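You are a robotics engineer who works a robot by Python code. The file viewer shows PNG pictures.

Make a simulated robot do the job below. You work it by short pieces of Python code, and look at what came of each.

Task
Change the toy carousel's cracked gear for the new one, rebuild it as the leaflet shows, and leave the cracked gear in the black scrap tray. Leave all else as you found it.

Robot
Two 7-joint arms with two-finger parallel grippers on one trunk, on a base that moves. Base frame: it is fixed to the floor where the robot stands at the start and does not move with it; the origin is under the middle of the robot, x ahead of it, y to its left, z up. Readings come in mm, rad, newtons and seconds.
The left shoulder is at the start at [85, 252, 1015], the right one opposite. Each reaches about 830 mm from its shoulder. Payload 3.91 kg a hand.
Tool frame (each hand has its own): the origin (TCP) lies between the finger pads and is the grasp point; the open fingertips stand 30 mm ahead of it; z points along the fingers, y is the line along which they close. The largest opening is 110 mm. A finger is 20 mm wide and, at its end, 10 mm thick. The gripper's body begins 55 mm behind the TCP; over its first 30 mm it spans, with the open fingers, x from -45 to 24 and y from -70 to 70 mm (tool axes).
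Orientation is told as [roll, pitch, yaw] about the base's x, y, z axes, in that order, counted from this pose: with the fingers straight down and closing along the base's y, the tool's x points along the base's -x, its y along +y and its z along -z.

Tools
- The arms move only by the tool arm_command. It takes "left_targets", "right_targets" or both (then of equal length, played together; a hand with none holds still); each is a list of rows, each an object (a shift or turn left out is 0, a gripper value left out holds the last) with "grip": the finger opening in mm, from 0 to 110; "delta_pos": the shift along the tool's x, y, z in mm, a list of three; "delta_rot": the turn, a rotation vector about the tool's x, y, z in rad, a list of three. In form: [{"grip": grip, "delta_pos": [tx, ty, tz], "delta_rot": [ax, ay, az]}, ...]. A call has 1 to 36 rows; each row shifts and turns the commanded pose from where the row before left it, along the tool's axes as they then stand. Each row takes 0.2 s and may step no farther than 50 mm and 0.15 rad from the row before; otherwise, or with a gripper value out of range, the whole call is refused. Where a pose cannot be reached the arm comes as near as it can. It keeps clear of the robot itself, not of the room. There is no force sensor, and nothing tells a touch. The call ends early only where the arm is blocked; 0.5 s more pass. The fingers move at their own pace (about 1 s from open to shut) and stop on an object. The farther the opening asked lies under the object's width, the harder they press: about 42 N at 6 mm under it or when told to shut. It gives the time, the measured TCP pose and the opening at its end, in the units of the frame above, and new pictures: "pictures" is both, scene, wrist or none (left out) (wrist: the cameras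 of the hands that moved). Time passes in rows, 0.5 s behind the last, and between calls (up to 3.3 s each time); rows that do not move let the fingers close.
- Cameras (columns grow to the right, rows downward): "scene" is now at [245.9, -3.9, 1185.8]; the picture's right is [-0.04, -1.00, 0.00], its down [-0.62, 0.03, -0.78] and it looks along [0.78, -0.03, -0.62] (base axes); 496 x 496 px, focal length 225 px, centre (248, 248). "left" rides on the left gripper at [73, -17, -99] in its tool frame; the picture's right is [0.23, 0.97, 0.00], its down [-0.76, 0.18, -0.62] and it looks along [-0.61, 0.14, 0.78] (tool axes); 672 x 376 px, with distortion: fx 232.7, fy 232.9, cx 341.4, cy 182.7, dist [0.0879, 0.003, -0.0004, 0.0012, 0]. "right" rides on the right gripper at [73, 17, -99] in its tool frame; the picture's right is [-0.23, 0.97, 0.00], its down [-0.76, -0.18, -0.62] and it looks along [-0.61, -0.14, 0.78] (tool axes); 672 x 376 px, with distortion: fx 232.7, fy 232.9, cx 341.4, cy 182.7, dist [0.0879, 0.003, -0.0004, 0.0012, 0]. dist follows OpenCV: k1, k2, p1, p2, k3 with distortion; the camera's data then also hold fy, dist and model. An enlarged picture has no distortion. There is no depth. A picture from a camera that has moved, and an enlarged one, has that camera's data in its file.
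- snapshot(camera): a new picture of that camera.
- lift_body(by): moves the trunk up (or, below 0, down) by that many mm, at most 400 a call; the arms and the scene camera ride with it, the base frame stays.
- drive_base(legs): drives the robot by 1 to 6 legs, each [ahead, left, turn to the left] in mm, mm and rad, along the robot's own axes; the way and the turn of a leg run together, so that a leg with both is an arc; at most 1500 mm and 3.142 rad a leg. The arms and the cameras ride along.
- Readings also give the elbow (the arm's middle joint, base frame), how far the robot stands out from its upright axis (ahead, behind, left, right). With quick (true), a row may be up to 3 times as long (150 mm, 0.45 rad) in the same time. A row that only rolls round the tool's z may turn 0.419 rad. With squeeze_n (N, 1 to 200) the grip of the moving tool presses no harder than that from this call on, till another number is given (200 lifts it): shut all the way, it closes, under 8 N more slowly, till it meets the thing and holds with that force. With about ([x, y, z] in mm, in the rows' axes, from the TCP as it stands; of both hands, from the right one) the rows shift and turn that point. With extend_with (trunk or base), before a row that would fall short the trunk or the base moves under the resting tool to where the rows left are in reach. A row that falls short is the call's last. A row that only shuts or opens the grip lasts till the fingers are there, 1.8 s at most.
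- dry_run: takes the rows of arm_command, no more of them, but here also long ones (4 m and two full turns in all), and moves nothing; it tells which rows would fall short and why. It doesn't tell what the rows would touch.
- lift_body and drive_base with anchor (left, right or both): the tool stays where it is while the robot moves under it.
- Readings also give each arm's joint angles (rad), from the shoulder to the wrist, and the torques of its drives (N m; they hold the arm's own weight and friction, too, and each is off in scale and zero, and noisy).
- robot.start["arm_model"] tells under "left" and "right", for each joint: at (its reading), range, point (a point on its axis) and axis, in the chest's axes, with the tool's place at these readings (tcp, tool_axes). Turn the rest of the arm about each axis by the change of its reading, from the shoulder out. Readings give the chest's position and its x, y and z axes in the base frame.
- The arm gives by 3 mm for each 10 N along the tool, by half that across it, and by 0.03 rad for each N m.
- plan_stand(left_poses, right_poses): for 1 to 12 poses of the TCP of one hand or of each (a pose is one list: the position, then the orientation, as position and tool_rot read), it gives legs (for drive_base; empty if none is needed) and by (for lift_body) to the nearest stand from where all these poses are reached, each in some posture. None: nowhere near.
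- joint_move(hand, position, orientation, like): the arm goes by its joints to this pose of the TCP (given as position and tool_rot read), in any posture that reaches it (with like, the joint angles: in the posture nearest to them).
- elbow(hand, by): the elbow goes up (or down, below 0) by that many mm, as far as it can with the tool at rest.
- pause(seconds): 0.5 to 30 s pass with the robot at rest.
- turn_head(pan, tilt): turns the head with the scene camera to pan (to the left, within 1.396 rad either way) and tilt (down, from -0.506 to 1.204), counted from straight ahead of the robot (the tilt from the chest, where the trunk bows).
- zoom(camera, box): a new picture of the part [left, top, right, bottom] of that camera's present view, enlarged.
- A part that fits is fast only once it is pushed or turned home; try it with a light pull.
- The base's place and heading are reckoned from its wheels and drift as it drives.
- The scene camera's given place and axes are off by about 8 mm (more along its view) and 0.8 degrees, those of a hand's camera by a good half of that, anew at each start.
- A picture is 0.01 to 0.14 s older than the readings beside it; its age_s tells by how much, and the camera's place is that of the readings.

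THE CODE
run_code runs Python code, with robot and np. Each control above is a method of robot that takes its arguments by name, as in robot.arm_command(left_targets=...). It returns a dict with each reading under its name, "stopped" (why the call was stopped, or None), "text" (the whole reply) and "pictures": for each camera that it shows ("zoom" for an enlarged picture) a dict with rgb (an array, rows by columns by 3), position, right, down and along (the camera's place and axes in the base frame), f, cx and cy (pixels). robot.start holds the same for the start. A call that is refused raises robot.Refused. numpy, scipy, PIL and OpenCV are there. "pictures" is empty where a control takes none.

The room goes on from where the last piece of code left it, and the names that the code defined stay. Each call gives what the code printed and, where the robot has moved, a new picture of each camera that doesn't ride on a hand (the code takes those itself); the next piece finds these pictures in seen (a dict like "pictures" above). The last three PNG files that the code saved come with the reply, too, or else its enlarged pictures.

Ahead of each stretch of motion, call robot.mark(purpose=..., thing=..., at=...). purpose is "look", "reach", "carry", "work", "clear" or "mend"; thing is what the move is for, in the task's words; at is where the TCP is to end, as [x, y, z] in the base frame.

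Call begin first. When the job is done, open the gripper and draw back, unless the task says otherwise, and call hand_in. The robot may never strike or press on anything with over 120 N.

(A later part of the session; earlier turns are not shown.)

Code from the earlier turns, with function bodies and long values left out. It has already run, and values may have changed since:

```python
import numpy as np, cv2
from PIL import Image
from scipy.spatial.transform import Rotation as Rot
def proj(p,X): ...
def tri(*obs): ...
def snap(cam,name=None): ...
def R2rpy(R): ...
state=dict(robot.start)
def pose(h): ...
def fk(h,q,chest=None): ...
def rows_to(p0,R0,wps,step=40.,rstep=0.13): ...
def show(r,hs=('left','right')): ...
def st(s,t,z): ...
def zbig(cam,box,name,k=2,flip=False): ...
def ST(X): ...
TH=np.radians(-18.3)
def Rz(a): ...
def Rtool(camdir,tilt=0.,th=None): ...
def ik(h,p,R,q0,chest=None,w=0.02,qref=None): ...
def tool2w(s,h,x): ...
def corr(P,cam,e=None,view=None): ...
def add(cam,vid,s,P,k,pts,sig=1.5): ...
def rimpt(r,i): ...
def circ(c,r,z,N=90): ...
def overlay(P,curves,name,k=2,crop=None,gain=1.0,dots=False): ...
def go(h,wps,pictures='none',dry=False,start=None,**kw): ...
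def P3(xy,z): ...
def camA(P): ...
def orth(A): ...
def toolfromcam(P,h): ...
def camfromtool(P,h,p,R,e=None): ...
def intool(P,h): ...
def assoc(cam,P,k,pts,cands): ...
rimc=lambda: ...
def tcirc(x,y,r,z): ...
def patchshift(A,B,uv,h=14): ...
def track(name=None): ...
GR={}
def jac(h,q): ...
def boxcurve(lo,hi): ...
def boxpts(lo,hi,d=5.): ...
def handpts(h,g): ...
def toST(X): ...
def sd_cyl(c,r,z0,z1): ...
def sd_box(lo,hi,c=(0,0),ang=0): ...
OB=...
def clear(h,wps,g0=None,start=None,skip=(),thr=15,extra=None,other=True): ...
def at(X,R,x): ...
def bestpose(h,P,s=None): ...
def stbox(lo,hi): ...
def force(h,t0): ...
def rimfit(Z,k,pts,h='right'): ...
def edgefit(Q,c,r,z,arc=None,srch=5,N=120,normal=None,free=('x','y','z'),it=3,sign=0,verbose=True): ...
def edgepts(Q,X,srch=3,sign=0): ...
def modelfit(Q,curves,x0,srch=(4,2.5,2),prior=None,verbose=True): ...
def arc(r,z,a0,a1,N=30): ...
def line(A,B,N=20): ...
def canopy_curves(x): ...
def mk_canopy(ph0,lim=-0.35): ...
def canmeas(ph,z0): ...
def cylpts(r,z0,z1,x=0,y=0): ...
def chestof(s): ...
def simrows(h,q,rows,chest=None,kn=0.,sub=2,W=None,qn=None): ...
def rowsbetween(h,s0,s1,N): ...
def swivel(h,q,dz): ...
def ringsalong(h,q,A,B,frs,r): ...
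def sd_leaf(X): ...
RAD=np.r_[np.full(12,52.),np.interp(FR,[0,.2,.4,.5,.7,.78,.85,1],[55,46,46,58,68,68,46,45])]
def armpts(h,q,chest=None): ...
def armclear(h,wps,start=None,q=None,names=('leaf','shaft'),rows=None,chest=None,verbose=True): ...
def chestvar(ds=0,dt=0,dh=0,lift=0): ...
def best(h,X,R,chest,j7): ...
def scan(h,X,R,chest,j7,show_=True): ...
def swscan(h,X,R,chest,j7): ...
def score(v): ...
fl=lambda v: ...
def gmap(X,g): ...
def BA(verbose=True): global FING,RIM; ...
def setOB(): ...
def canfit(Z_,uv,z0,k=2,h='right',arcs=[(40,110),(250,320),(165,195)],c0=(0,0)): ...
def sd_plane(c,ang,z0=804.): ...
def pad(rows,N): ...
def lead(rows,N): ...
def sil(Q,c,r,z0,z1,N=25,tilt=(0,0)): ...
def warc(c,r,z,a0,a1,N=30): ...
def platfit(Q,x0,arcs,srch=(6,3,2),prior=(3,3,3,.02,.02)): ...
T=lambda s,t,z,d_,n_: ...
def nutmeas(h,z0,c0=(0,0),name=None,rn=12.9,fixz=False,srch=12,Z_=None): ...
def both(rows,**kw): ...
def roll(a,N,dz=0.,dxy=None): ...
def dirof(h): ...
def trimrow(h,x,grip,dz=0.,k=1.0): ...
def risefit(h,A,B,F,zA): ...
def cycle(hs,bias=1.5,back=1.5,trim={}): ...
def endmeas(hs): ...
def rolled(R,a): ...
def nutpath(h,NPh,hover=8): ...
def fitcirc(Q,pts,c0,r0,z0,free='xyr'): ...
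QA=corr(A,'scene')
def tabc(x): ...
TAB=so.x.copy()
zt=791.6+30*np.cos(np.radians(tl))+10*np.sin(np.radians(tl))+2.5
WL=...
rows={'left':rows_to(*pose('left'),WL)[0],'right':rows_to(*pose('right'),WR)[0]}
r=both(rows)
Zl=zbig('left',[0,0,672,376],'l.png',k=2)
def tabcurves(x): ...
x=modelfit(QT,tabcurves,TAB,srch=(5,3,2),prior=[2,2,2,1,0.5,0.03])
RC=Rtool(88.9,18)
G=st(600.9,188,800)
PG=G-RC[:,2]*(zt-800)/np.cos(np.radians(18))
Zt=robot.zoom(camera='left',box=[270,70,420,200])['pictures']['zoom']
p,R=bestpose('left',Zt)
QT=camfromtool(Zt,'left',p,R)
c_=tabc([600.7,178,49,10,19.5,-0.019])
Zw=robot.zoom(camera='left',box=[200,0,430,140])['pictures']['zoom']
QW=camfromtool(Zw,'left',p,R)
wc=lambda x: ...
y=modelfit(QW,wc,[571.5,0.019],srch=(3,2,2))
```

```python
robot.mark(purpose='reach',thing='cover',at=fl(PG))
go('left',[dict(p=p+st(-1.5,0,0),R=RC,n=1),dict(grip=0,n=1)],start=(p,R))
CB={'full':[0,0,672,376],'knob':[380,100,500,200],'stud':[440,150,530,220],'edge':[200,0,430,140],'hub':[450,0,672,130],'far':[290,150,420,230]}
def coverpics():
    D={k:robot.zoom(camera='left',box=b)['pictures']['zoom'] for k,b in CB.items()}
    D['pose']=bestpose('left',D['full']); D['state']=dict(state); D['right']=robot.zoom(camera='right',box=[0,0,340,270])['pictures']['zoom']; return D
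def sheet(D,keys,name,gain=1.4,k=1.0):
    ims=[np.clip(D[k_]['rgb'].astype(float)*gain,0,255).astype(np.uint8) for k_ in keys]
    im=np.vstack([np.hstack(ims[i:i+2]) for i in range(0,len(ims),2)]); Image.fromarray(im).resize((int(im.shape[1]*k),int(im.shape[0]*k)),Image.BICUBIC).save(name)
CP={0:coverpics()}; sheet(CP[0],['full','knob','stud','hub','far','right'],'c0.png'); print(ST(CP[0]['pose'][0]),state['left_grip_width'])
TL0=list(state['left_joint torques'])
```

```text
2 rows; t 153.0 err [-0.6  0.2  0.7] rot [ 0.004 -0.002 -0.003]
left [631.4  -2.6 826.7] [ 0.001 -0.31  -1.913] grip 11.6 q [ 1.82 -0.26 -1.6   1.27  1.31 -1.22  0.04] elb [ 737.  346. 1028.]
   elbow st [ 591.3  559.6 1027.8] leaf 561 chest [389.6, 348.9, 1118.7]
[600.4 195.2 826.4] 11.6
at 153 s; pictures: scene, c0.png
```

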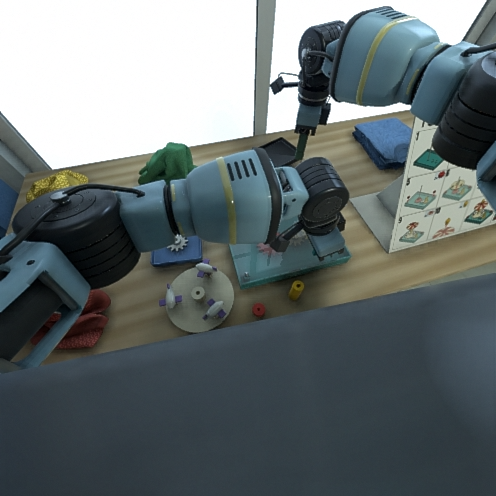

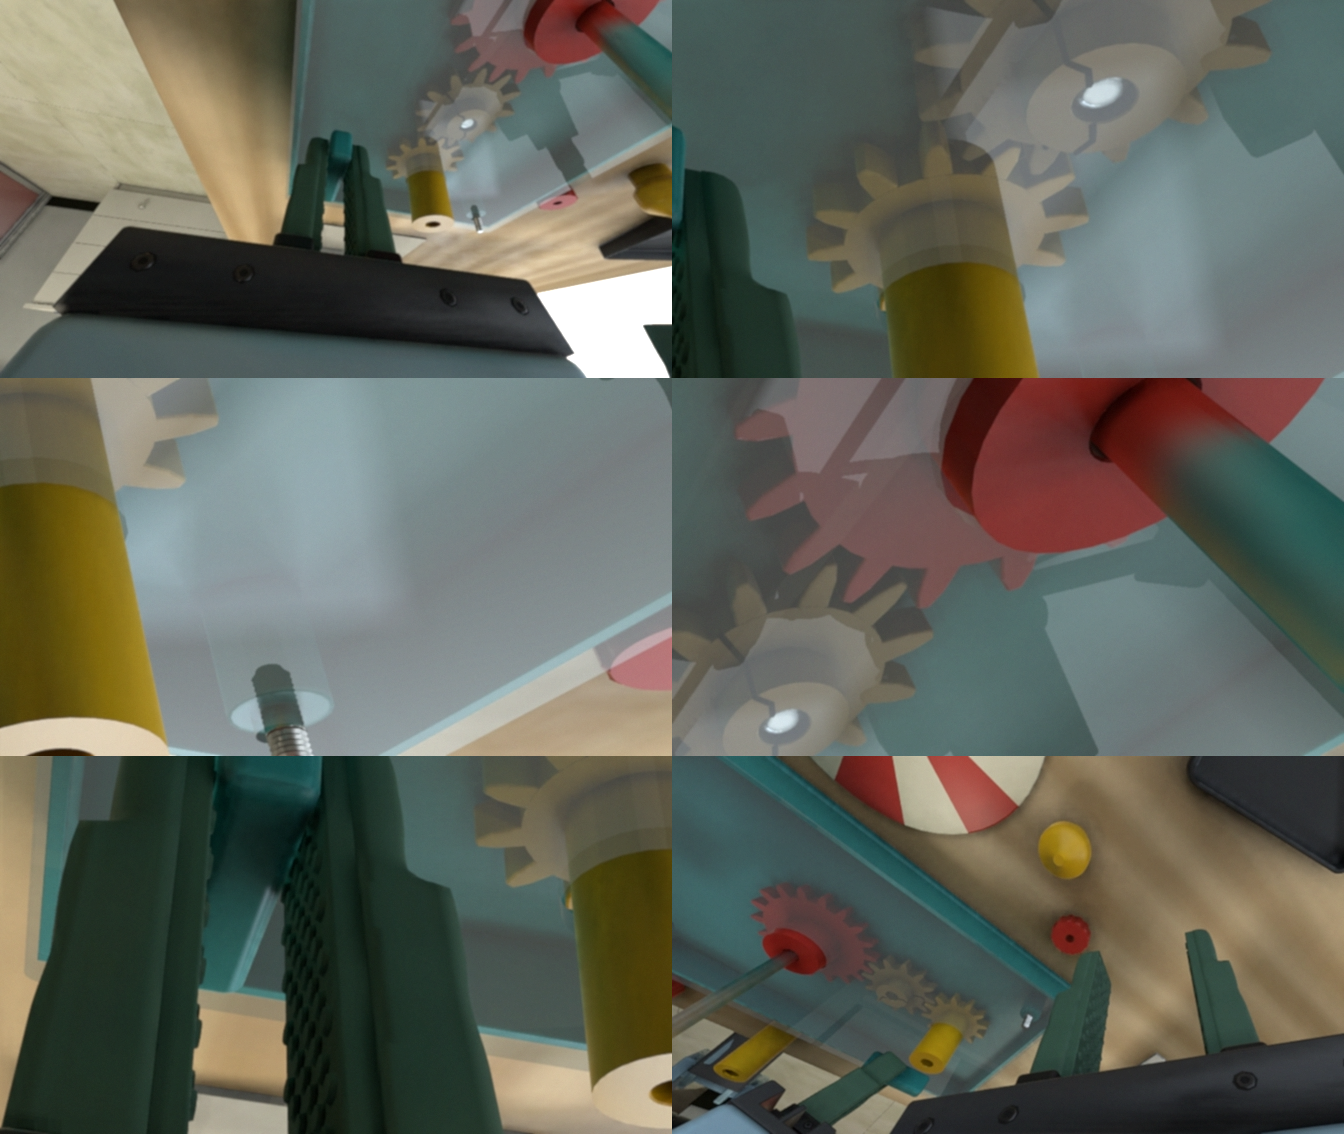

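```python
p,R=CP[0]['pose']; GR['cover']=dict(pose=(p.copy(),R.copy()))
robot.mark(purpose='carry',thing='cover',at=fl(p+[0,0,19]))
go('left',[dict(p=p+[0,0,3],n=1),dict(p=p+[0,0,19],n=3)],start=(p,R))
CB['stud']=[440,170,530,240]
CP[19]=coverpics(); sheet(CP[19],['full','knob','stud','hub','far','right'],'c1.png'); print(ST(CP[19]['pose'][0]),state['left_grip_width'],force('left',TL0))
track()
```

```text
4 rows; t 154.2 err [2.4 1.7 1.7] rot [-0.001  0.005  0.001]
left [633.7  -1.5 847.1] [-0.005 -0.312 -1.911] grip 11.6 q [ 1.84 -0.25 -1.57  1.29  1.32 -1.25  0.05] elb [ 742.  345. 1034.]
   elbow st [ 595.9  560.7 1033.6] leaf 562 chest [389.8, 348.9, 1118.7]
[601.6 197.3 845.9] 11.6 [0.6 1.9 3.1]
wFL [-0.23 -0.18] 0.75 | wFR [ 0.31 -0.36] 0.94 | blueFL [0.62 0.68] 0.98 | blueFR [ 5.23 -1.11] 0.77 |
at 154 s; pictures: scene, c1.png, trk.png
```

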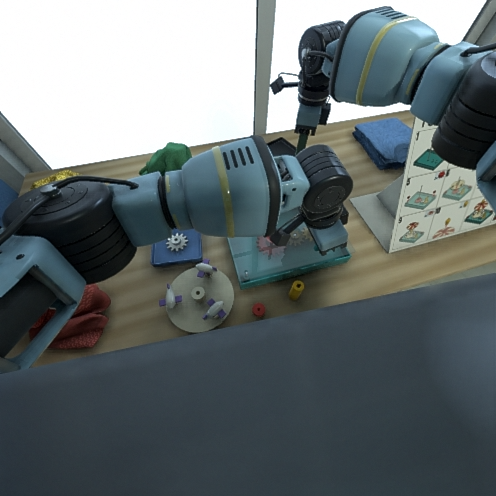

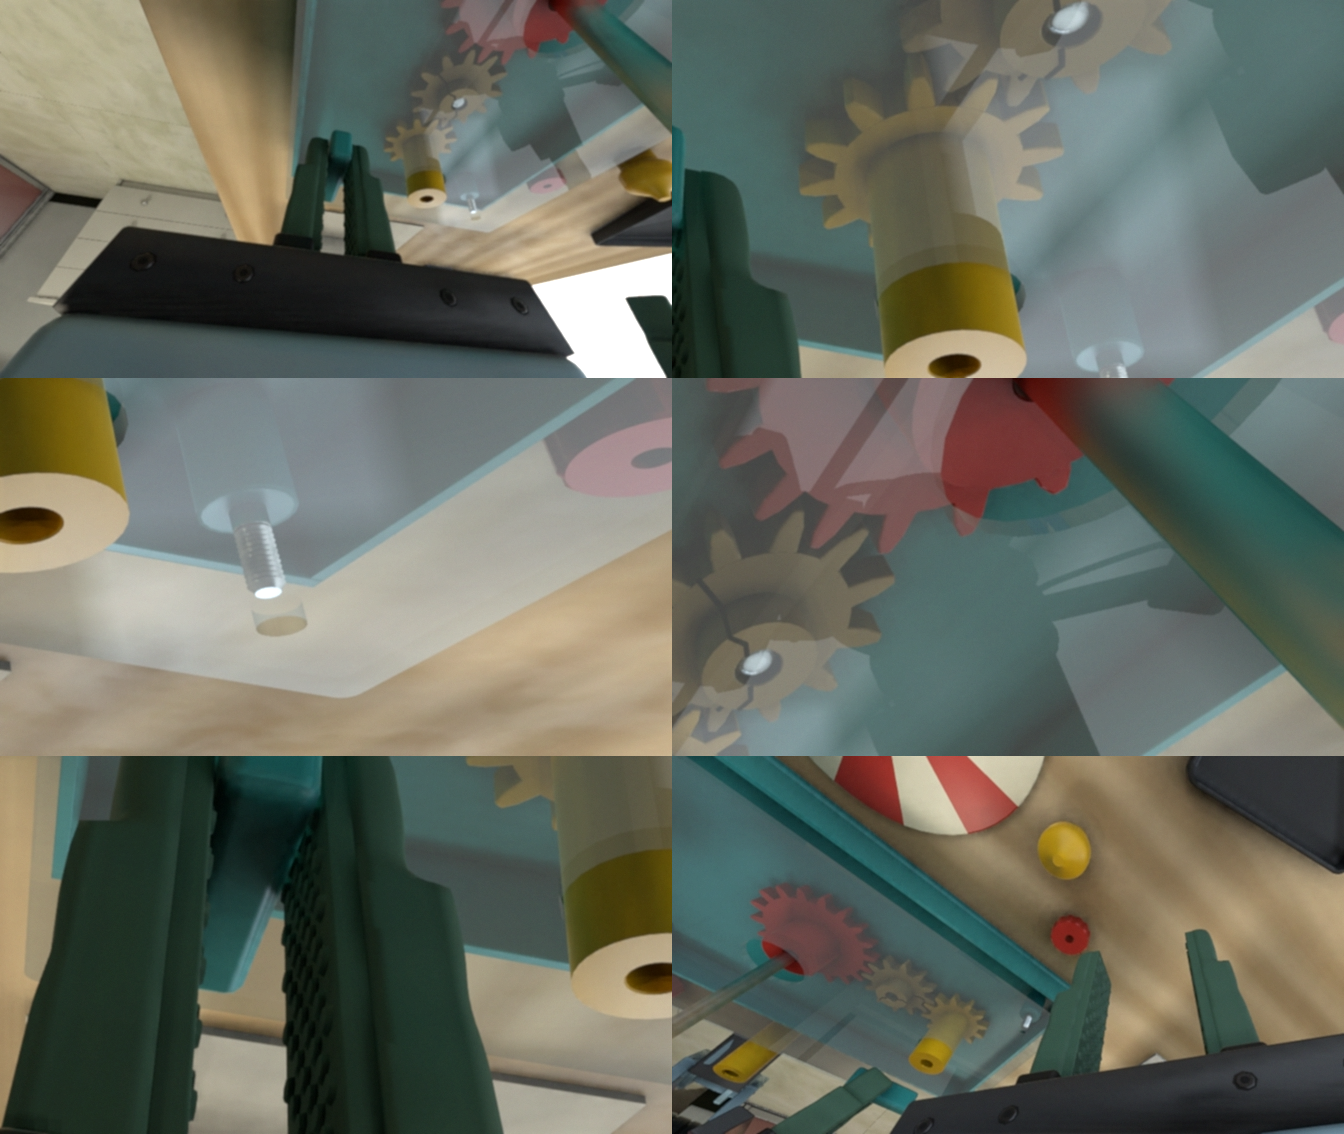

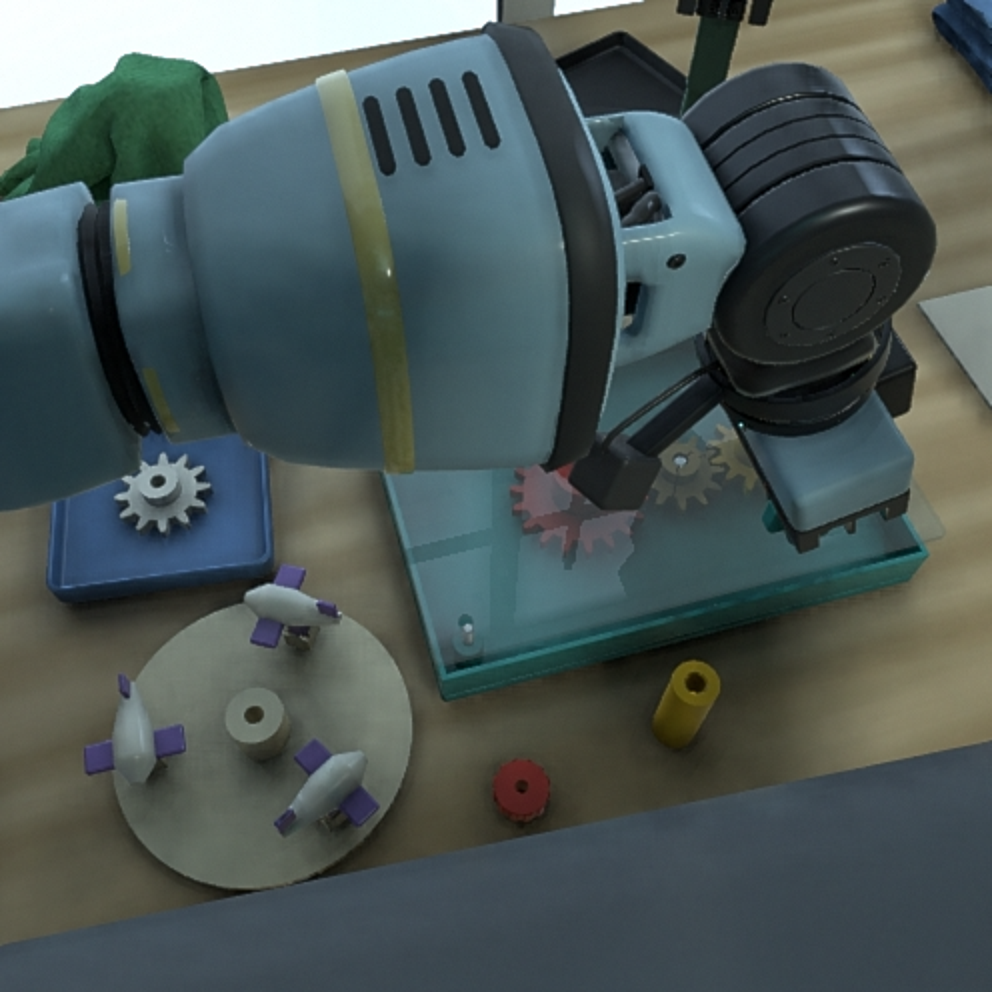

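```python
Zs=snap('scene'); Q=corr(Zs,'scene'); uv=proj(Q,st(592.6,364.7,803)); SLB=[int(uv[0]-16),int(uv[1]-16),int(uv[0]+16),int(uv[1]+16)]; print(SLB)
CP[19]['sl']=zbig('scene',SLB,'a.png',k=2)
CP[19]['knob2']=zbig('left',[385,140,505,230],'b.png',k=2)
CP[19]['stud2']=zbig('left',[445,190,515,235],'c.png',k=2)
```

```text
[230, 257, 262, 289]
at 154 s; pictures: a.png, b.png, c.png
```

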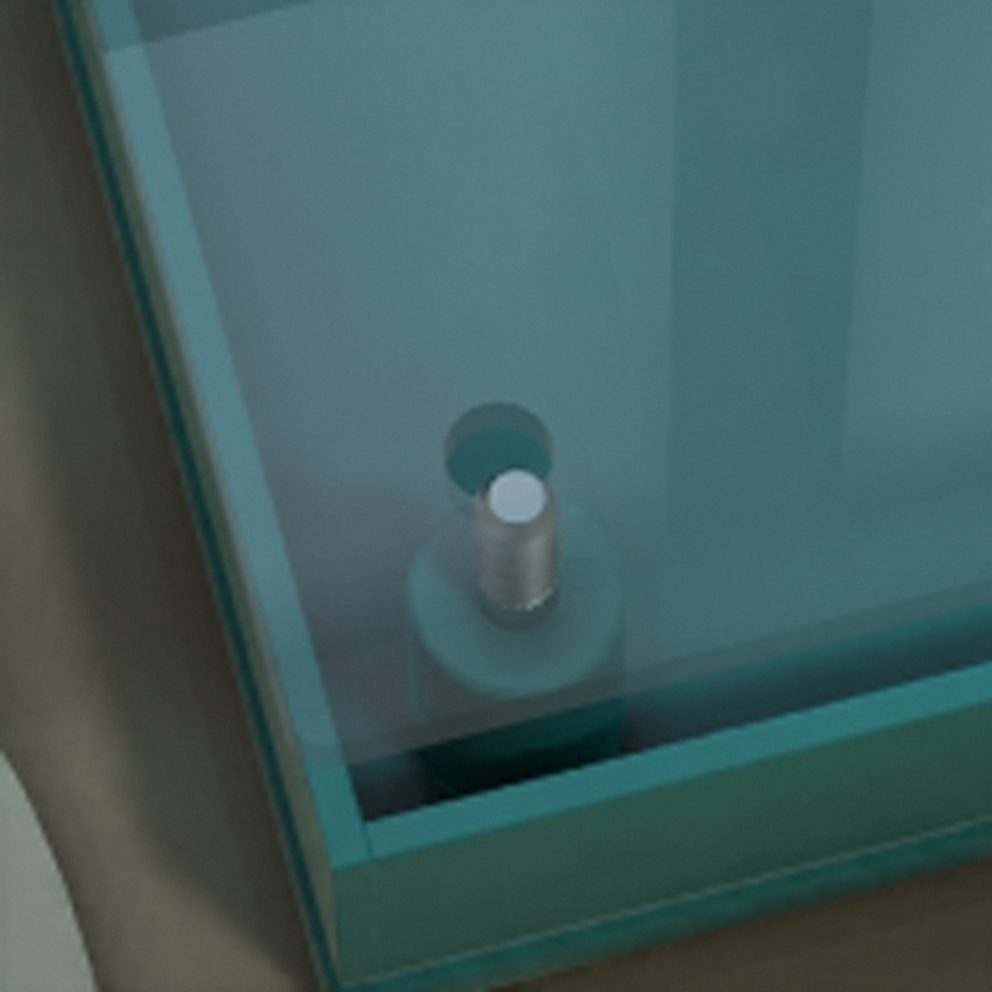

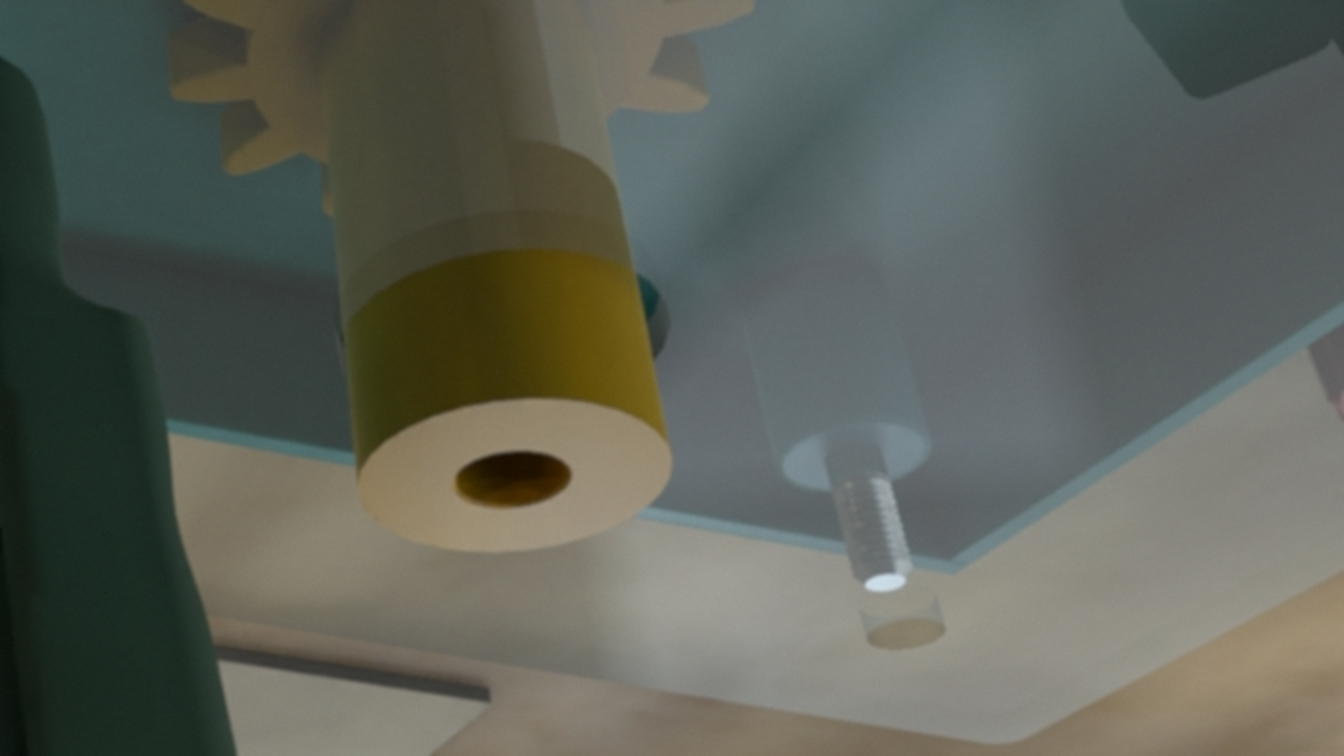

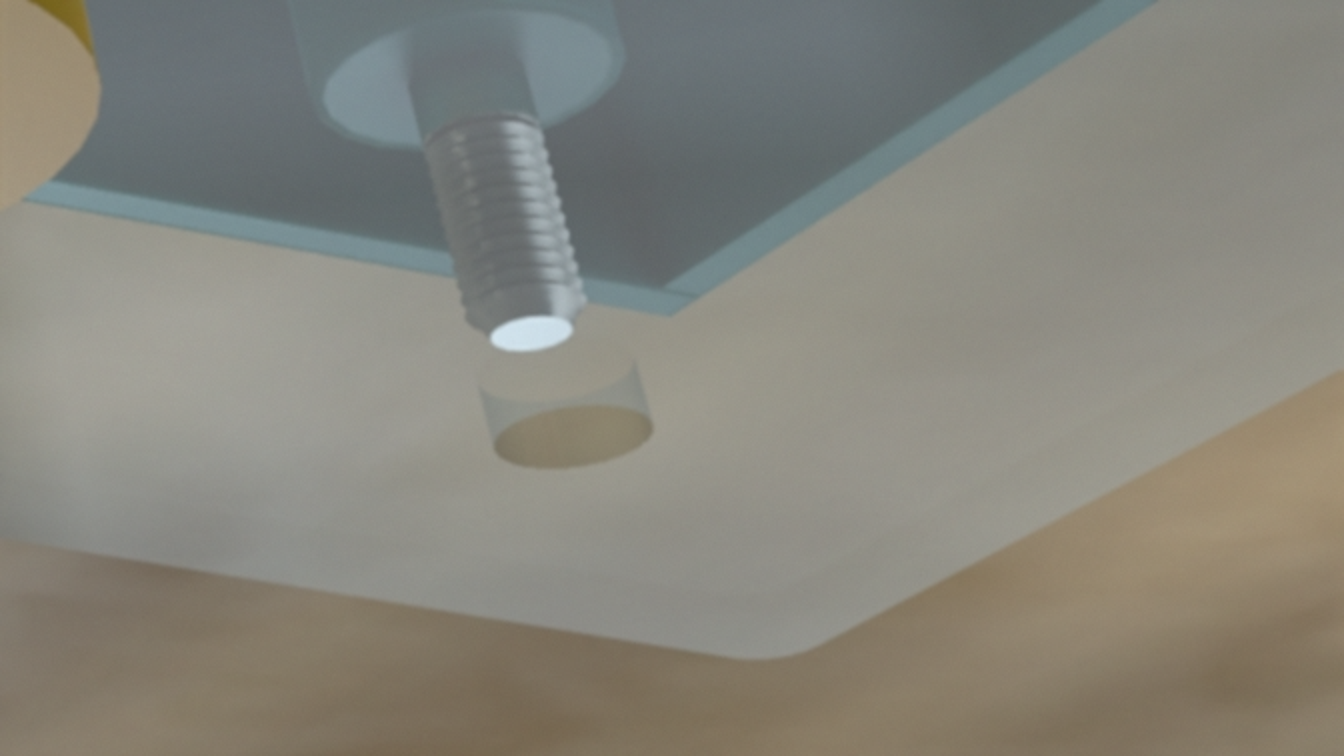

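```python
print(RAD)
q=np.array(state['right_joint angles']); print([ST(x) for x in fk('right',q)[2]])
print([ST(x) for x in fk('left',state['left_joint angles'])[2]])
# cracked gear hub top from several views
obs=[]
Q0=camfromtool(CP[0]['knob'],'left',*CP[0]['pose']); Q1=camfromtool(CP[19]['hub'],'left',*CP[19]['pose'])
print(ST(tri([(Q0,1106-672,101),(Q1,757-672,667-378),(QA,341/2,376/2)])) if 0 else '')
```

```text
[52.    52.    52.    52.    52.    52.    52.    52.    52.    52.
 52.    52.    55.    52.75  50.5   48.25  46.    46.    46.    46.
 46.    52.    58.    60.5   63.    65.5   68.    68.    61.714 46.
 45.667 45.333 45.   ]
[array([ 261.3,  270.8, 1109. ]), array([ 254.9,  201.1, 1109. ]), array([ 344. ,  156.2, 1111.6]), array([ 565.4,   77.7, 1112.2]), array([ 667.9,   76.9, 1106.2]), array([ 867.3,  135.5, 1084. ]), array([ 867.2,  135.5, 1029. ])]
[array([ 294.6,  633.3, 1109. ]), array([ 301.,  703., 1109.]), array([ 392.4,  669.7, 1086.3]), array([ 595.7,  563.7, 1035.4]), array([ 618.4,  463.8, 1027.9]), array([ 604.7,  255.3, 1026.9]), array([604.1, 238.4, 974.6])]
at 154 s; pictures: none, as the robot has not moved
```

```python
X,e=tri((Q0,1106-672,101),(Q1,757-672,667-378),(QA,341/2,376/2)); print('hub',ST(X),e)
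GEAR0=X.copy()
OB['redgear']=sd_cyl((668.1,277.1),42,765,777); OB['yelgear']=sd_cyl((666,168.8),28,765,777)
def wpose(X,R,tz): return np.array(X)-R[:,2]*tz
q0=np.array(state['right_joint angles'])
for dr,tl in((245,8),(250,8),(250,14),(255,20),(270,5),(280,12),(300,12),(305,15)):
    Rg=Rtool(dr,tl); pg=wpose(st(667.3,215.8,781),Rg,23)
    W=[dict(p=st(830,150,930),R=Rtool(0,0)),dict(p=st(740,170,930),R=Rtool(-60,tl*.6)),dict(p=pg+[0,0,60],R=Rg),dict(p=pg,grip=34)]
    print('---',dr,tl); clear('right',W[3:],start=(W[2]['p'],Rg),g0=34,skip=('table','base','tab'),thr=25,other=False); qg=armclear('right',W,names=('leaf','shaft'))
    for d2,lean in((dr,0),(dr,10),(dr,18),(240,10),(240,18),(270,18),(270,25)):
        R2=Rot.from_rotvec(-np.radians(lean)*(st(0,1,0)*np.cos(0.1)+st(1,0,0)*np.sin(0.1))).as_matrix()@Rtool(d2,tl)
        p2=wpose(st(975,130,779+lean*.45),R2,23)
        rows_,_,_=rows_to(pg,Rg,[dict(p=pg+[0,0,70]),dict(p=st(850,150,890)),dict(p=p2,R=R2)]); qq=simrows('right',qg,rows_)[-1]; P_,Rq,pts,_=fk('right',qq)
        print('   ',d2,lean,'err',round(np.linalg.norm(P_-p2),1),qq.round(2),'leaf',round((OB['leaf'](toST(armpts('right',qq)))-RAD).min()))
```

```text
hub [668.1 217.2 785.4] [0.4, 0.5, 0.3]
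--- 245 8
2 rows; close: {('finger', 'redgear'): (3.0, 1), ('finger', 'yelgear'): (5.6, 1), ('finger', 'knob'): (14.3, 1), ('body', 'shaft'): (18.3, 1)}
arm clear {'leaf': (61, 0), 'shaft': (57, 26), 'left': (-8, 25)} min joint margins [0.68 0.8  0.56 0.54 1.2  0.53 0.  ] end q [ 2.13  0.8  -2.    1.92 -1.66  1.05  3.  ] elb [ 486.  -40. 1110.]
    245 0 err 459.4 [ 2.18  0.14 -2.01  0.88  0.61  0.95  0.9 ] leaf 157
    245 10 err 705.0 [ 2.88 -0.4  -2.57  0.77  0.68 -0.9  -3.  ] leaf 404
    245 18 err 1284.6 [-1.15 -0.4  -2.43  0.03 -2.73 -2.01 -3.  ] leaf 424
    240 10 err 298.4 [ 1.95 -0.27 -1.8   0.03 -1.    1.6   1.2 ] leaf 239
    240 18 err 1257.6 [-1.1  -0.4   2.57  0.03  2.86  2.01 -3.  ] leaf 424
    270 18 err 351.9 [ 2.85  0.84 -2.57  1.27 -0.95  1.15  1.95] leaf 144
    270 25 err 28.5 [ 1.93  0.3  -1.77  0.56 -1.35  0.89  1.63] leaf 43
--- 250 8
2 rows; close: {('finger', 'redgear'): (5.0, 1), ('finger', 'yelgear'): (7.1, 1), ('finger', 'knob'): (15.8, 1), ('body', 'shaft'): (20.3, 1)}
arm clear {'leaf': (61, 0), 'shaft': (57, 25), 'left': (-5, 24)} min joint margins [0.68 0.8  0.56 0.55 1.22 0.53 0.06] end q [ 2.13  0.79 -2.    1.91 -1.64  1.05  2.94] elb [ 487.  -39. 1110.]
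    250 0 err 147.7 [ 2.01  0.51 -1.67  0.51 -0.99  1.4   1.87] leaf -25
    250 10 err 163.8 [ 1.97  0.68 -1.76  0.7  -0.7   1.3   1.56] leaf -61
    250 18 err 41.6 [ 1.96  0.33 -1.82  0.59 -1.27  0.97  2.03] leaf 34
    240 10 err 120.0 [ 2.09  0.42 -1.84  0.82 -1.09  1.12  2.3 ] leaf 39
    240 18 err 23.4 [ 1.88  0.07 -1.74  0.06 -1.23  1.01  1.9 ] leaf 75
    270 18 err 395.7 [ 2.41 -0.4  -2.01  0.03 -1.52  2.01 -3.  ] leaf 338
    270 25 err 940.2 [ 2.97 -0.04 -0.59  0.03 -0.23  2.01 -1.68] leaf 412
--- 250 14
2 rows; close: {('finger', 'redgear'): (4.5, 1), ('finger', 'yelgear'): (7.2, 1), ('finger', 'knob'): (10.6, 1)}
arm clear {'leaf': (61, 0), 'shaft': (74, 25), 'left': (8, 24)} min joint margins [0.7  0.8  0.57 0.53 1.23 0.52 0.12] end q [ 2.11  0.86 -2.    1.93 -1.63  0.95  2.89] elb [ 471.  -54. 1105.]
    250 0 err 1306.1 [-1.15 -0.4  -2.57  0.03 -2.86 -2.01  3.  ] leaf 424
    250 10 err 494.8 [ 2.87  1.92 -2.49  2.51  1.97  0.49  0.15] leaf 200
    250 18 err 28.3 [ 1.89  0.26 -1.71  0.37 -1.19  0.97  1.8 ] leaf 35
    240 10 err 964.5 [ 2.97  2.57 -2.57  0.03 -2.86 -2.01 -3.  ] leaf 411
    240 18 err 420.3 [ 1.87 -0.4  -1.53  0.03 -1.02  1.25  1.18] leaf 297
    270 18 err 206.1 [ 1.79  0.8  -1.56  1.51 -1.66  1.09  2.14] leaf -2
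    270 25 err 441.3 [ 1.81 -0.4  -1.43  0.03 -0.99  1.22  0.6 ] leaf 295
--- 255 20
2 rows; close: {('finger', 'redgear'): (5.7, 1), ('finger', 'knob'): (7.1, 1), ('finger', 'yelgear'): (8.5, 1), ('body', 'knob'): (21.1, 1)}
arm clear {'leaf': (52, 19), 'shaft': (91, 25), 'left': (28, 23)} min joint margins [0.71 0.8  0.59 0.54 1.31 0.51 0.31] end q [ 2.08  0.91 -1.97  1.92 -1.55  0.87  2.69] elb [ 457.  -65. 1098.]
    255 0 err 249.4 [ 1.75  0.92 -1.44  1.47 -1.42  1.31  2.19] leaf -41
    255 10 err 69.3 [ 1.89  0.1  -1.71  0.03 -1.03  1.26  1.48] leaf 59
    255 18 err 111.6 [ 1.86  0.63 -1.69  1.08 -1.26  0.83  1.99] leaf -24
    240 10 err 40.1 [ 1.88  0.21 -1.66  0.22 -1.08  1.08  1.85] leaf 36
    240 18 err 690.3 [ 2.97 -0.4  -1.75  0.03 -1.26  2.01 -3.  ] leaf 424
    270 18 err 519.0 [ 2.35  0.08 -1.63  1.22 -1.64  0.74  2.99] leaf 216
    270 25 err 1297.2 [-1.15 -0.4  -2.57  0.03 -2.86 -2.01  3.  ] leaf 424
--- 270 5
2 rows; close: {('finger', 'redgear'): (11.3, 1), ('finger', 'yelgear'): (12.4, 1), ('body', 'shaft'): (19.3, 0), ('finger', 'knob'): (24.1, 1)}
arm clear {'leaf': (61, 0), 'shaft': (50, 23), 'left': (-5, 22)} min joint margins [0.67 0.8  0.58 0.59 1.26 0.53 0.42] end q [ 2.13  0.76 -1.99  1.87 -1.61  1.12  2.58] elb [ 496.  -30. 1109.]
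    270 0 err 279.4 [ 1.33  0.41 -1.56  0.03 -2.86 -2.01  0.14] leaf -56
    270 10 err 370.8 [ 1.61  1.02 -1.45  2.13 -2.02  1.53  2.55] leaf 85
    270 18 err 60.6 [ 1.88  0.01 -1.73  0.03 -1.24  1.11  1.36] leaf 103
    240 10 err 1300.4 [-1.15 -0.4  -2.57  0.03 -2.86 -2.01  3.  ] leaf 424
    240 18 err 832.0 [ 0.22 -0.4  -2.57  0.03 -2.86  2.01 -3.  ] leaf 424
    270 18 err 60.6 [ 1.88  0.01 -1.73  0.03 -1.24  1.11  1.36] leaf 103
    270 25 err 7.9 [ 1.89  0.13 -1.75  0.2  -1.34  0.93  1.5 ] leaf 72
--- 280 12
2 rows; close: {('finger', 'redgear'): (7.3, 1), ('finger', 'yelgear'): (9.3, 1), ('finger', 'knob'): (14.8, 1)}
arm clear {'leaf': (58, 21), 'shaft': (69, 21), 'left': (18, 20)} min joint margins [0.69 0.8  0.61 0.63 1.37 0.52 0.72] end q [ 2.09  0.81 -1.95  1.83 -1.49  1.07  2.27] elb [ 484.  -42. 1101.]
    280 0 err 1308.2 [-1.15 -0.4  -2.57  0.03 -2.86 -2.01  3.  ] leaf 424
    280 10 err 747.9 [-1.09 -0.07 -1.39  2.51 -1.97 -1.15  3.  ] leaf 424
    280 18 err 388.3 [ 1.79 -0.4  -1.74  0.03 -1.19  1.8  -0.23] leaf 294
    240 10 err 395.7 [ 2.24 -0.26 -0.65  0.03 -2.19  0.83  1.43] leaf 274
    240 18 err 588.6 [ 0.14  2.57 -0.21  1.   -0.39  1.36  2.2 ] leaf 320
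    270 18 err 375.4 [ 1.83 -0.3  -1.58  0.03 -1.    1.78  0.28] leaf 257
    270 25 err 546.1 [ 2.62  0.38 -1.71  1.32 -0.72  0.93  2.24] leaf 262
--- 300 12
2 rows; close: {('finger', 'redgear'): (-0.4, 1), ('finger', 'yelgear'): (2.7, 1), ('finger', 'knob'): (7.8, 1), ('body', 'shaft'): (20.9, 0)}
arm clear {'leaf': (56, 21), 'shaft': (66, 21), 'left': (22, 20)} min joint margins [0.69 0.8  0.64 0.69 1.42 0.52 1.09] end q [ 2.07  0.77 -1.93  1.77 -1.44  1.15  1.89] elb [ 493.  -33. 1097.]
    300 0 err 239.4 [ 2.55  0.52 -2.57  1.44 -2.86 -0.6   3.  ] leaf 38
    300 10 err 328.0 [ 2.26  0.02 -2.24  0.88 -0.52  0.81  0.89] leaf 194
    300 18 err 380.1 [ 2.51 -0.01 -2.57  0.92 -2.67 -0.68  3.  ] leaf 219
    240 10 err 316.0 [-1.15  2.57  1.88  0.03  1.98 -1.06 -2.88] leaf -25
    240 18 err 1296.8 [-1.15 -0.4  -2.57  0.03 -2.86 -2.01  3.  ] leaf 424
    270 18 err 111.8 [ 1.88  0.28 -1.48  0.03 -0.8   1.56  0.93] leaf -31
    270 25 err 505.5 [ 1.67 -0.4  -1.24  0.03 -0.75  1.5  -0.16] leaf 292
--- 305 15
2 rows; close: {('finger', 'redgear'): (-0.5, 1), ('finger', 'yelgear'): (0.6, 1), ('finger', 'knob'): (3.1, 1), ('body', 'shaft'): (22.5, 0), ('finger', 'redhub'): (24.2, 1)}
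arm clear {'leaf': (48, 21), 'shaft': (73, 21), 'left': (29, 20)} min joint margins [0.7  0.8  0.66 0.73 1.44 0.52 1.23] end q [ 2.05  0.77 -1.9   1.73 -1.37  1.17  1.75] elb [ 493.  -32. 1092.]
    305 0 err 340.9 [ 2.3   0.83 -1.66  1.27 -0.69  1.41  1.28] leaf 94
    305 10 err 706.8 [ 2.97  2.57  2.57  2.42  2.86  2.01 -1.01] leaf 297
    305 18 err 602.7 [ 2.97  2.57 -1.77  2.51  2.22 -0.98  3.  ] leaf 358
    240 10 err 1300.4 [-1.15 -0.4  -2.57  0.03 -2.86 -2.01  3.  ] leaf 424
    240 18 err 203.7 [-1.15  2.57  1.21  0.47 -1.03  0.84  2.01] leaf -60
    270 18 err 51.1 [ 1.88  0.08 -1.72  0.03 -1.08  1.16  1.25] leaf 66
    270 25 err 829.6 [ 0.98  1.69 -1.75  2.51 -1.83  1.51 -3.  ] leaf 248
at 154 s; pictures: none, as the robot has not moved
```

```python
qs0=np.array([1.9,0.25,-1.75,0.5,-1.35,0.9,2.5])
for d2 in(190,200,210,220):
  for T_ in(28,32,36):
    R2=Rtool(d2,T_); p2=wpose(st(966,146,784),R2,25)
    out=[]
    qq,e1,e2,mg,el=ik('right',p2,R2,qs0,qref=qs0,w=0.05)
    print(d2,T_,'err',round(e1,1),round(e2,3),qq.round(2),'leaf',round((OB['leaf'](toST(armpts('right',qq)))-RAD).min()),'elb',ST(el),end=' ')
    clear('right',[dict(n=1)],start=(p2,R2),g0=34,skip=('table',),thr=30,other=False)
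```

```text
190 28 err 0.0 0.0 [ 2.09  0.19 -2.51  0.58 -0.65  0.64  3.  ] leaf 58 elb [ 579.4  124.5 1086.9] 1 rows; close: {('finger', 'black'): (-2.1, 0)}
190 32 err 1.8 0.007 [ 2.12  0.22 -2.57  0.69 -0.6   0.5   3.  ] leaf 50 elb [ 577.3  114.  1098.9] 1 rows; close: {('finger', 'black'): (-2.5, 0)}
190 36 err 3.9 0.016 [ 2.14  0.26 -2.57  0.77 -0.61  0.38  3.  ] leaf 41 elb [ 574.3  103.2 1103.4] 1 rows; close: {('finger', 'black'): (-2.9, 0)}
200 28 err 0.0 0.0 [ 1.9   0.27 -1.72  0.45 -1.31  0.86  2.81] leaf 45 elb [ 570.9  113.  1045.3] 1 rows; close: {('finger', 'black'): (-2.1, 0)}
200 32 err 0.0 0.0 [ 1.9   0.36 -1.74  0.62 -1.34  0.75  2.9 ] leaf 27 elb [ 561.7   84.4 1046.6] 1 rows; close: {('finger', 'black'): (-2.5, 0)}
200 36 err 0.0 0.0 [ 1.89  0.42 -1.75  0.73 -1.38  0.65  2.95] leaf 15 elb [ 553.6   65.5 1045.6] 1 rows; close: {('finger', 'black'): (-2.9, 0)}
210 28 err 3.1 0.006 [ 1.87  0.16 -1.55  0.19 -1.28  0.97  2.42] leaf 54 elb [ 577.1  146.7 1039. ] 1 rows; close: {('finger', 'black'): (-2.1, 0)}
210 32 err 0.0 0.0 [ 1.86  0.29 -1.62  0.41 -1.22  0.86  2.5 ] leaf 31 elb [ 567.5  107.2 1037.3] 1 rows; close: {('finger', 'black'): (-2.5, 0)}
210 36 err 0.0 0.0 [ 1.85  0.37 -1.62  0.56 -1.23  0.77  2.54] leaf 14 elb [ 557.5   80.6 1034.3] 1 rows; close: {('finger', 'black'): (-2.9, 0)}
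220 28 err 12.4 0.023 [ 1.86  0.18 -1.51  0.19 -1.24  1.02  2.21] leaf 45 elb [ 576.1  140.7 1039.6] 1 rows; close: {('finger', 'black'): (-2.1, 0)}
220 32 err 7.6 0.014 [ 1.85  0.2  -1.46  0.19 -1.21  0.99  2.16] leaf 38 elb [ 574.2  135.7 1035.4] 1 rows; close: {('finger', 'black'): (-2.5, 0)}
220 36 err 3.3 0.006 [ 1.83  0.21 -1.43  0.19 -1.15  0.96  2.09] leaf 31 elb [ 572.1  130.9 1030.8] 1 rows; close: {('finger', 'black'): (-2.9, 0)}
at 154 s; pictures: none, as the robot has not moved
```

```python
p,R=CP[19]['pose']; d=st(-0.3,-1.3,0)
robot.mark(purpose='carry',thing='cover',at=fl(p+d+[0,0,142]))
go('left',[dict(p=p+d+[0,0,2],n=1),dict(p=p+d+[0,0,22],n=2),dict(p=p+d+[0,0,142],n=4)],start=(p,R))
CP[160]=coverpics(); sheet(CP[160],['full','knob','stud','hub','far','right'],'c1.png'); print(ST(CP[160]['pose'][0]),state['left_grip_width'],force('left',TL0))
track()
```

```text
DRY 7 left hand would fall short: row 7 (row 7: the arm would meet the robot's body; short by 6.0 mm and 0.0 rad; the last pose is in reach with the trunk moved by 50.0 mm; with extend_with the robot looks for a place from which the rows are in reach)
Traceback (most recent call last):
  File "code120", line 3, in <module>
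    go('left',[dict(p=p+d+[0,0,2],n=1),dict(p=p+d+[0,0,22],n=2),dict(p=p+d+[0,0,142],n=4)],start=(p,R))
    ~~^^^^^^^^^^^^^^^^^^^^^^^^^^^^^^^^^^^^^^^^^^^^^^^^^^^^^^^^^^^^^^^^^^^^^^^^^^^^^^^^^^^^^^^^^^^^^^^^^
  File "code25", line 11, in go
    raise RuntimeError('not in reach')
RuntimeError: not in reach
at 154 s; pictures: scene
```

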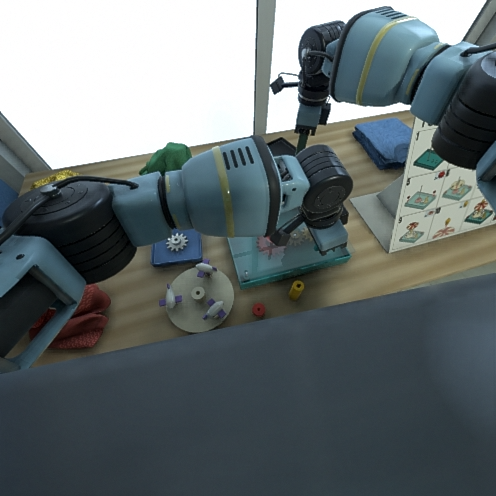

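```python
def dr(h,W,start=None):
    rows,_,_=rows_to(*(pose(h) if start is None else start),W); return len(rows),robot.dry_run(**{h+'_targets':rows})['text']
for ds,dt,up_ in((0,0,134),(0,0,138),(6,0,142),(0,6,142),(6,6,142),(0,8,140)):
    W=[dict(p=p+d+[0,0,2],n=1),dict(p=p+d+[0,0,22],n=2),dict(p=p+d+st(ds,dt,up_),n=4)]
    print(ds,dt,up_,dr('left',W,(p,R)))
    print('    ',dr('left',W+[dict(p=p+d+st(ds,500,up_))],(p,R)))
```

```text
0 0 134 (7, 'every row is in reach')
     (20, 'every row is in reach')
0 0 138 (7, 'every row is in reach')
     (20, 'every row is in reach')
6 0 142 (7, "left hand would fall short: row 7 (row 7: the arm would meet the robot's body; short by 8.0 mm and 0.0 rad; the last pose is in reach with the trunk moved by 50.0 mm; with extend_with the robot looks for a place from which the rows are in reach)")
     (20, "left hand would fall short: row 7 (row 7: the arm would meet the robot's body; short by 8.0 mm and 0.0 rad; another posture of the arm reaches the last pose; with extend_with the robot looks for a place from which the rows are in reach)")
0 6 142 (7, 'every row is in reach')
     (20, 'every row is in reach')
6 6 142 (7, 'every row is in reach')
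     (20, 'every row is in reach')
0 8 140 (7, 'every row is in reach')
     (20, 'every row is in reach')
at 154 s; pictures: scene
```

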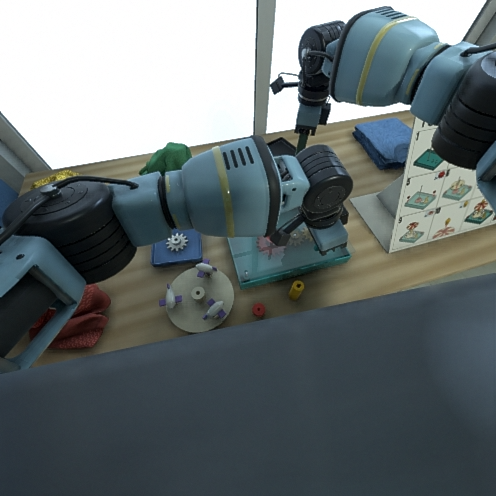

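```python
robot.mark(purpose='carry',thing='cover',at=fl(p+d+st(0,4,138)))
go('left',[dict(p=p+d+[0,0,2],n=1),dict(p=p+d+[0,0,22],n=2),dict(p=p+d+st(0,4,138),n=4)],start=(p,R))
CP[160]=coverpics(); sheet(CP[160],['full','knob','stud','hub','far','right'],'c1.png'); print(ST(CP[160]['pose'][0]),state['left_grip_width'],force('left',TL0))
track()
```

```text
7 rows; t 156.0 err [-1.   0.8  1.4] rot [-0.    -0.001 -0.001]
left [632.7   1.9 985.3] [-0.005 -0.312 -1.911] grip 11.6 q [ 2.05 -0.26 -1.38  1.33  1.48 -1.45  0.08] elb [ 750.  346. 1108.]
   elbow st [ 603.1  564.1 1107.8] leaf 573 chest [388.4, 349.1, 1120.4]
[599.7 199.5 983.4] 11.6 [3.  1.6 2.3]
wFL [-0.45  0.03] 0.7 | wFR [0.6 0.6] 0.92 | wBL [-0.19  1.11] 0.88 | blueFL [0.09 0.01] 0.99 | blueFR [ 4.93 -1.57] 0.78 |
at 156 s; pictures: scene, c1.png, trk.png
```

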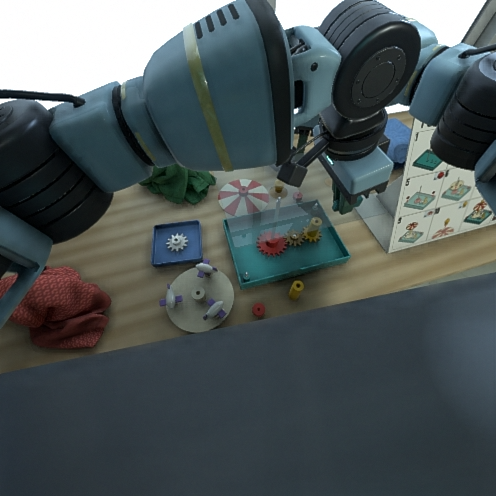

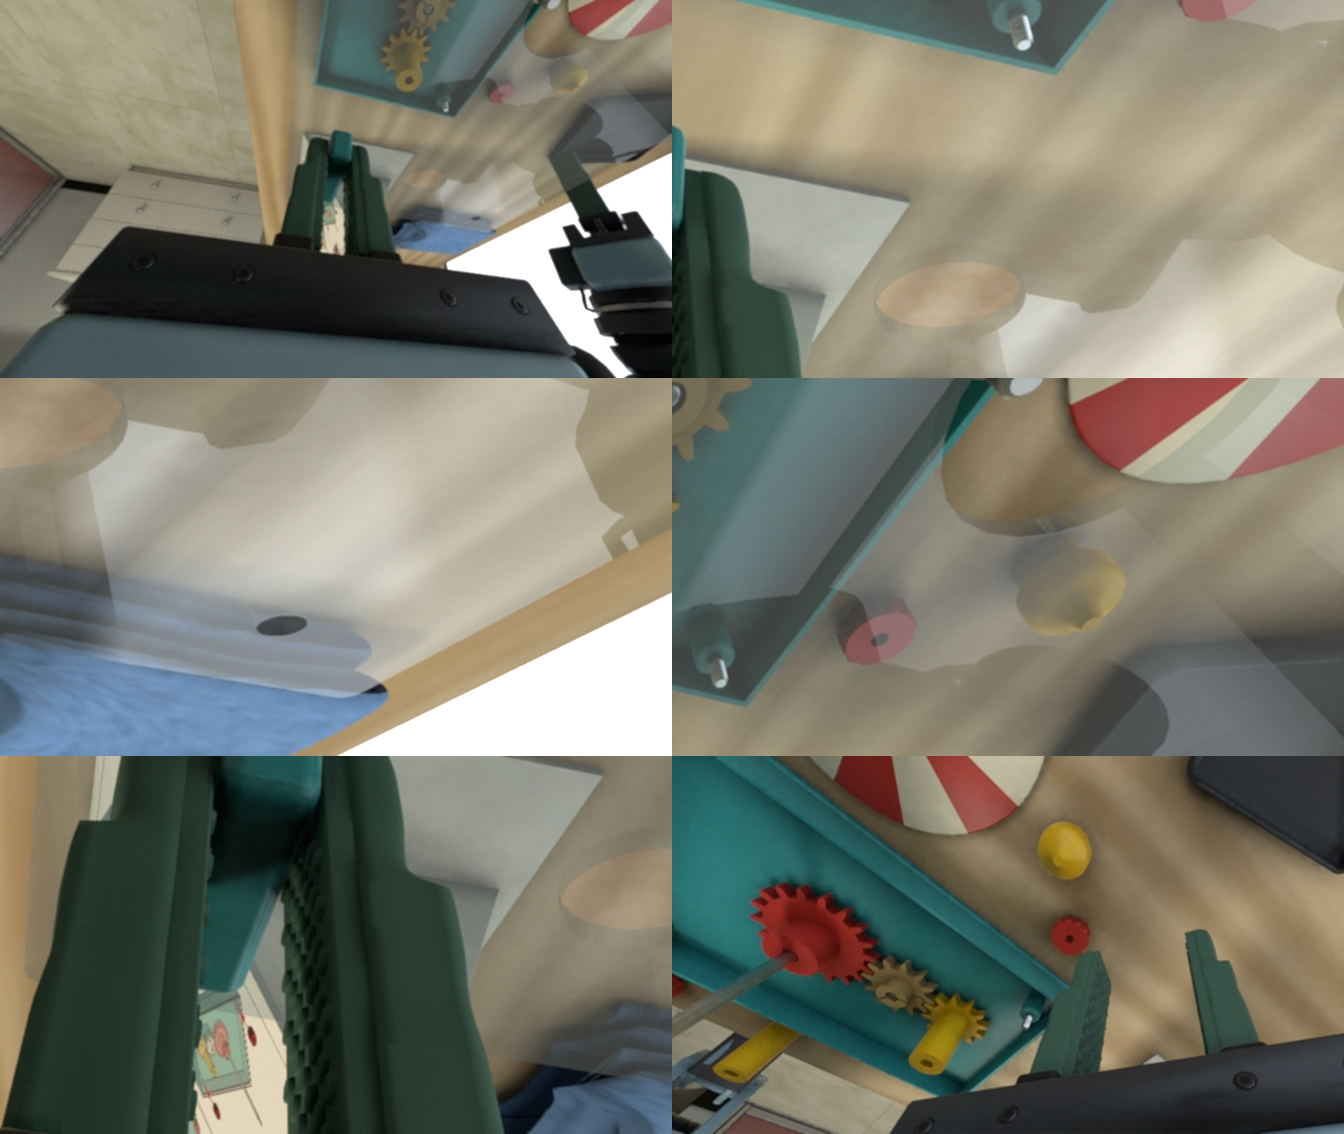

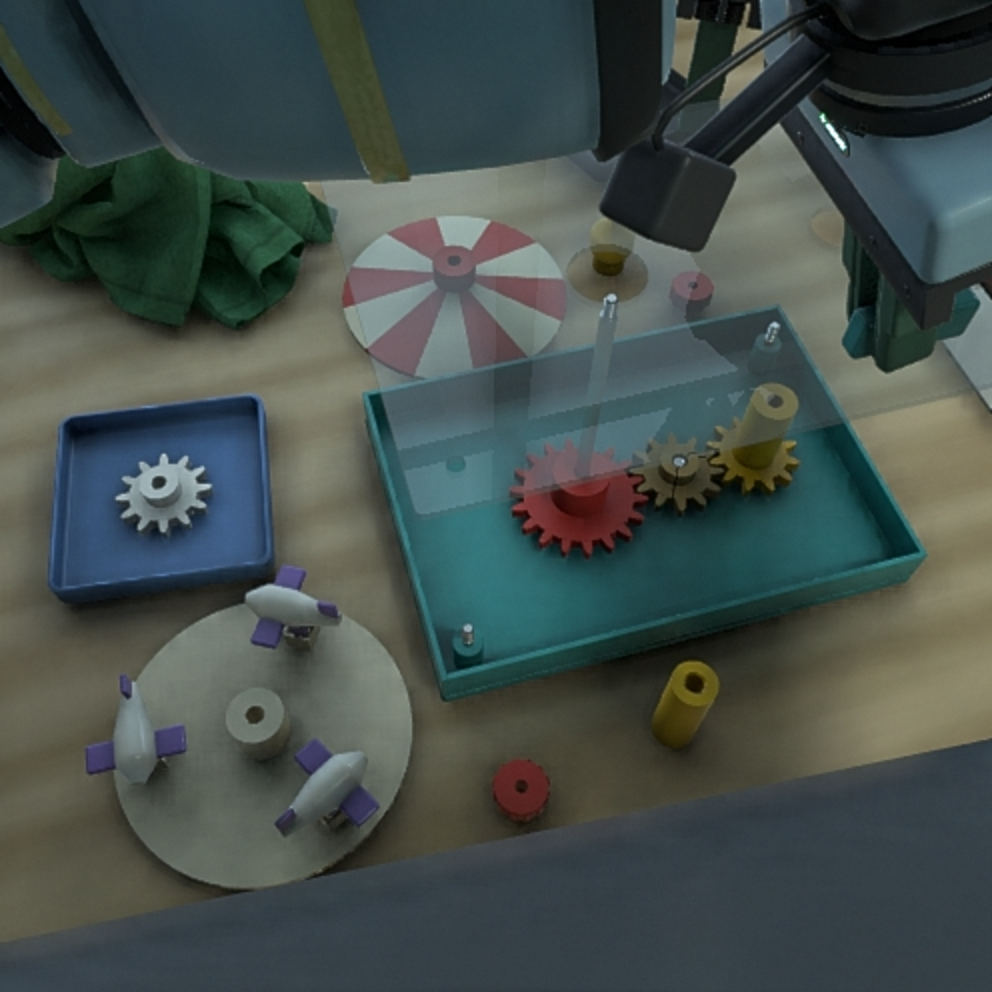

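```python
Zs=snap('scene'); Q=corr(Zs,'scene')
def sbox(X,h): uv=proj(Q,X); return [int(uv[0]-h),int(uv[1]-h),int(uv[0]+h),int(uv[1]+h)]
GB=sbox(st(668,222,778),30); NB=sbox(st(742,502,775),20)
ZG=zbig('scene',GB,'a.png',k=2); ZNg=zbig('scene',NB,'b.png',k=2)
QG=corr(ZG,'scene'); QN=corr(ZNg,'scene')
ZGr=zbig('right',[40,80,240,230],'c.png',k=2); pr_,Rr_=bestpose('right',ZGr); QGr=camfromtool(ZGr,'right',pr_,Rr_)
```

```text
at 156 s; pictures: a.png, b.png, c.png
```

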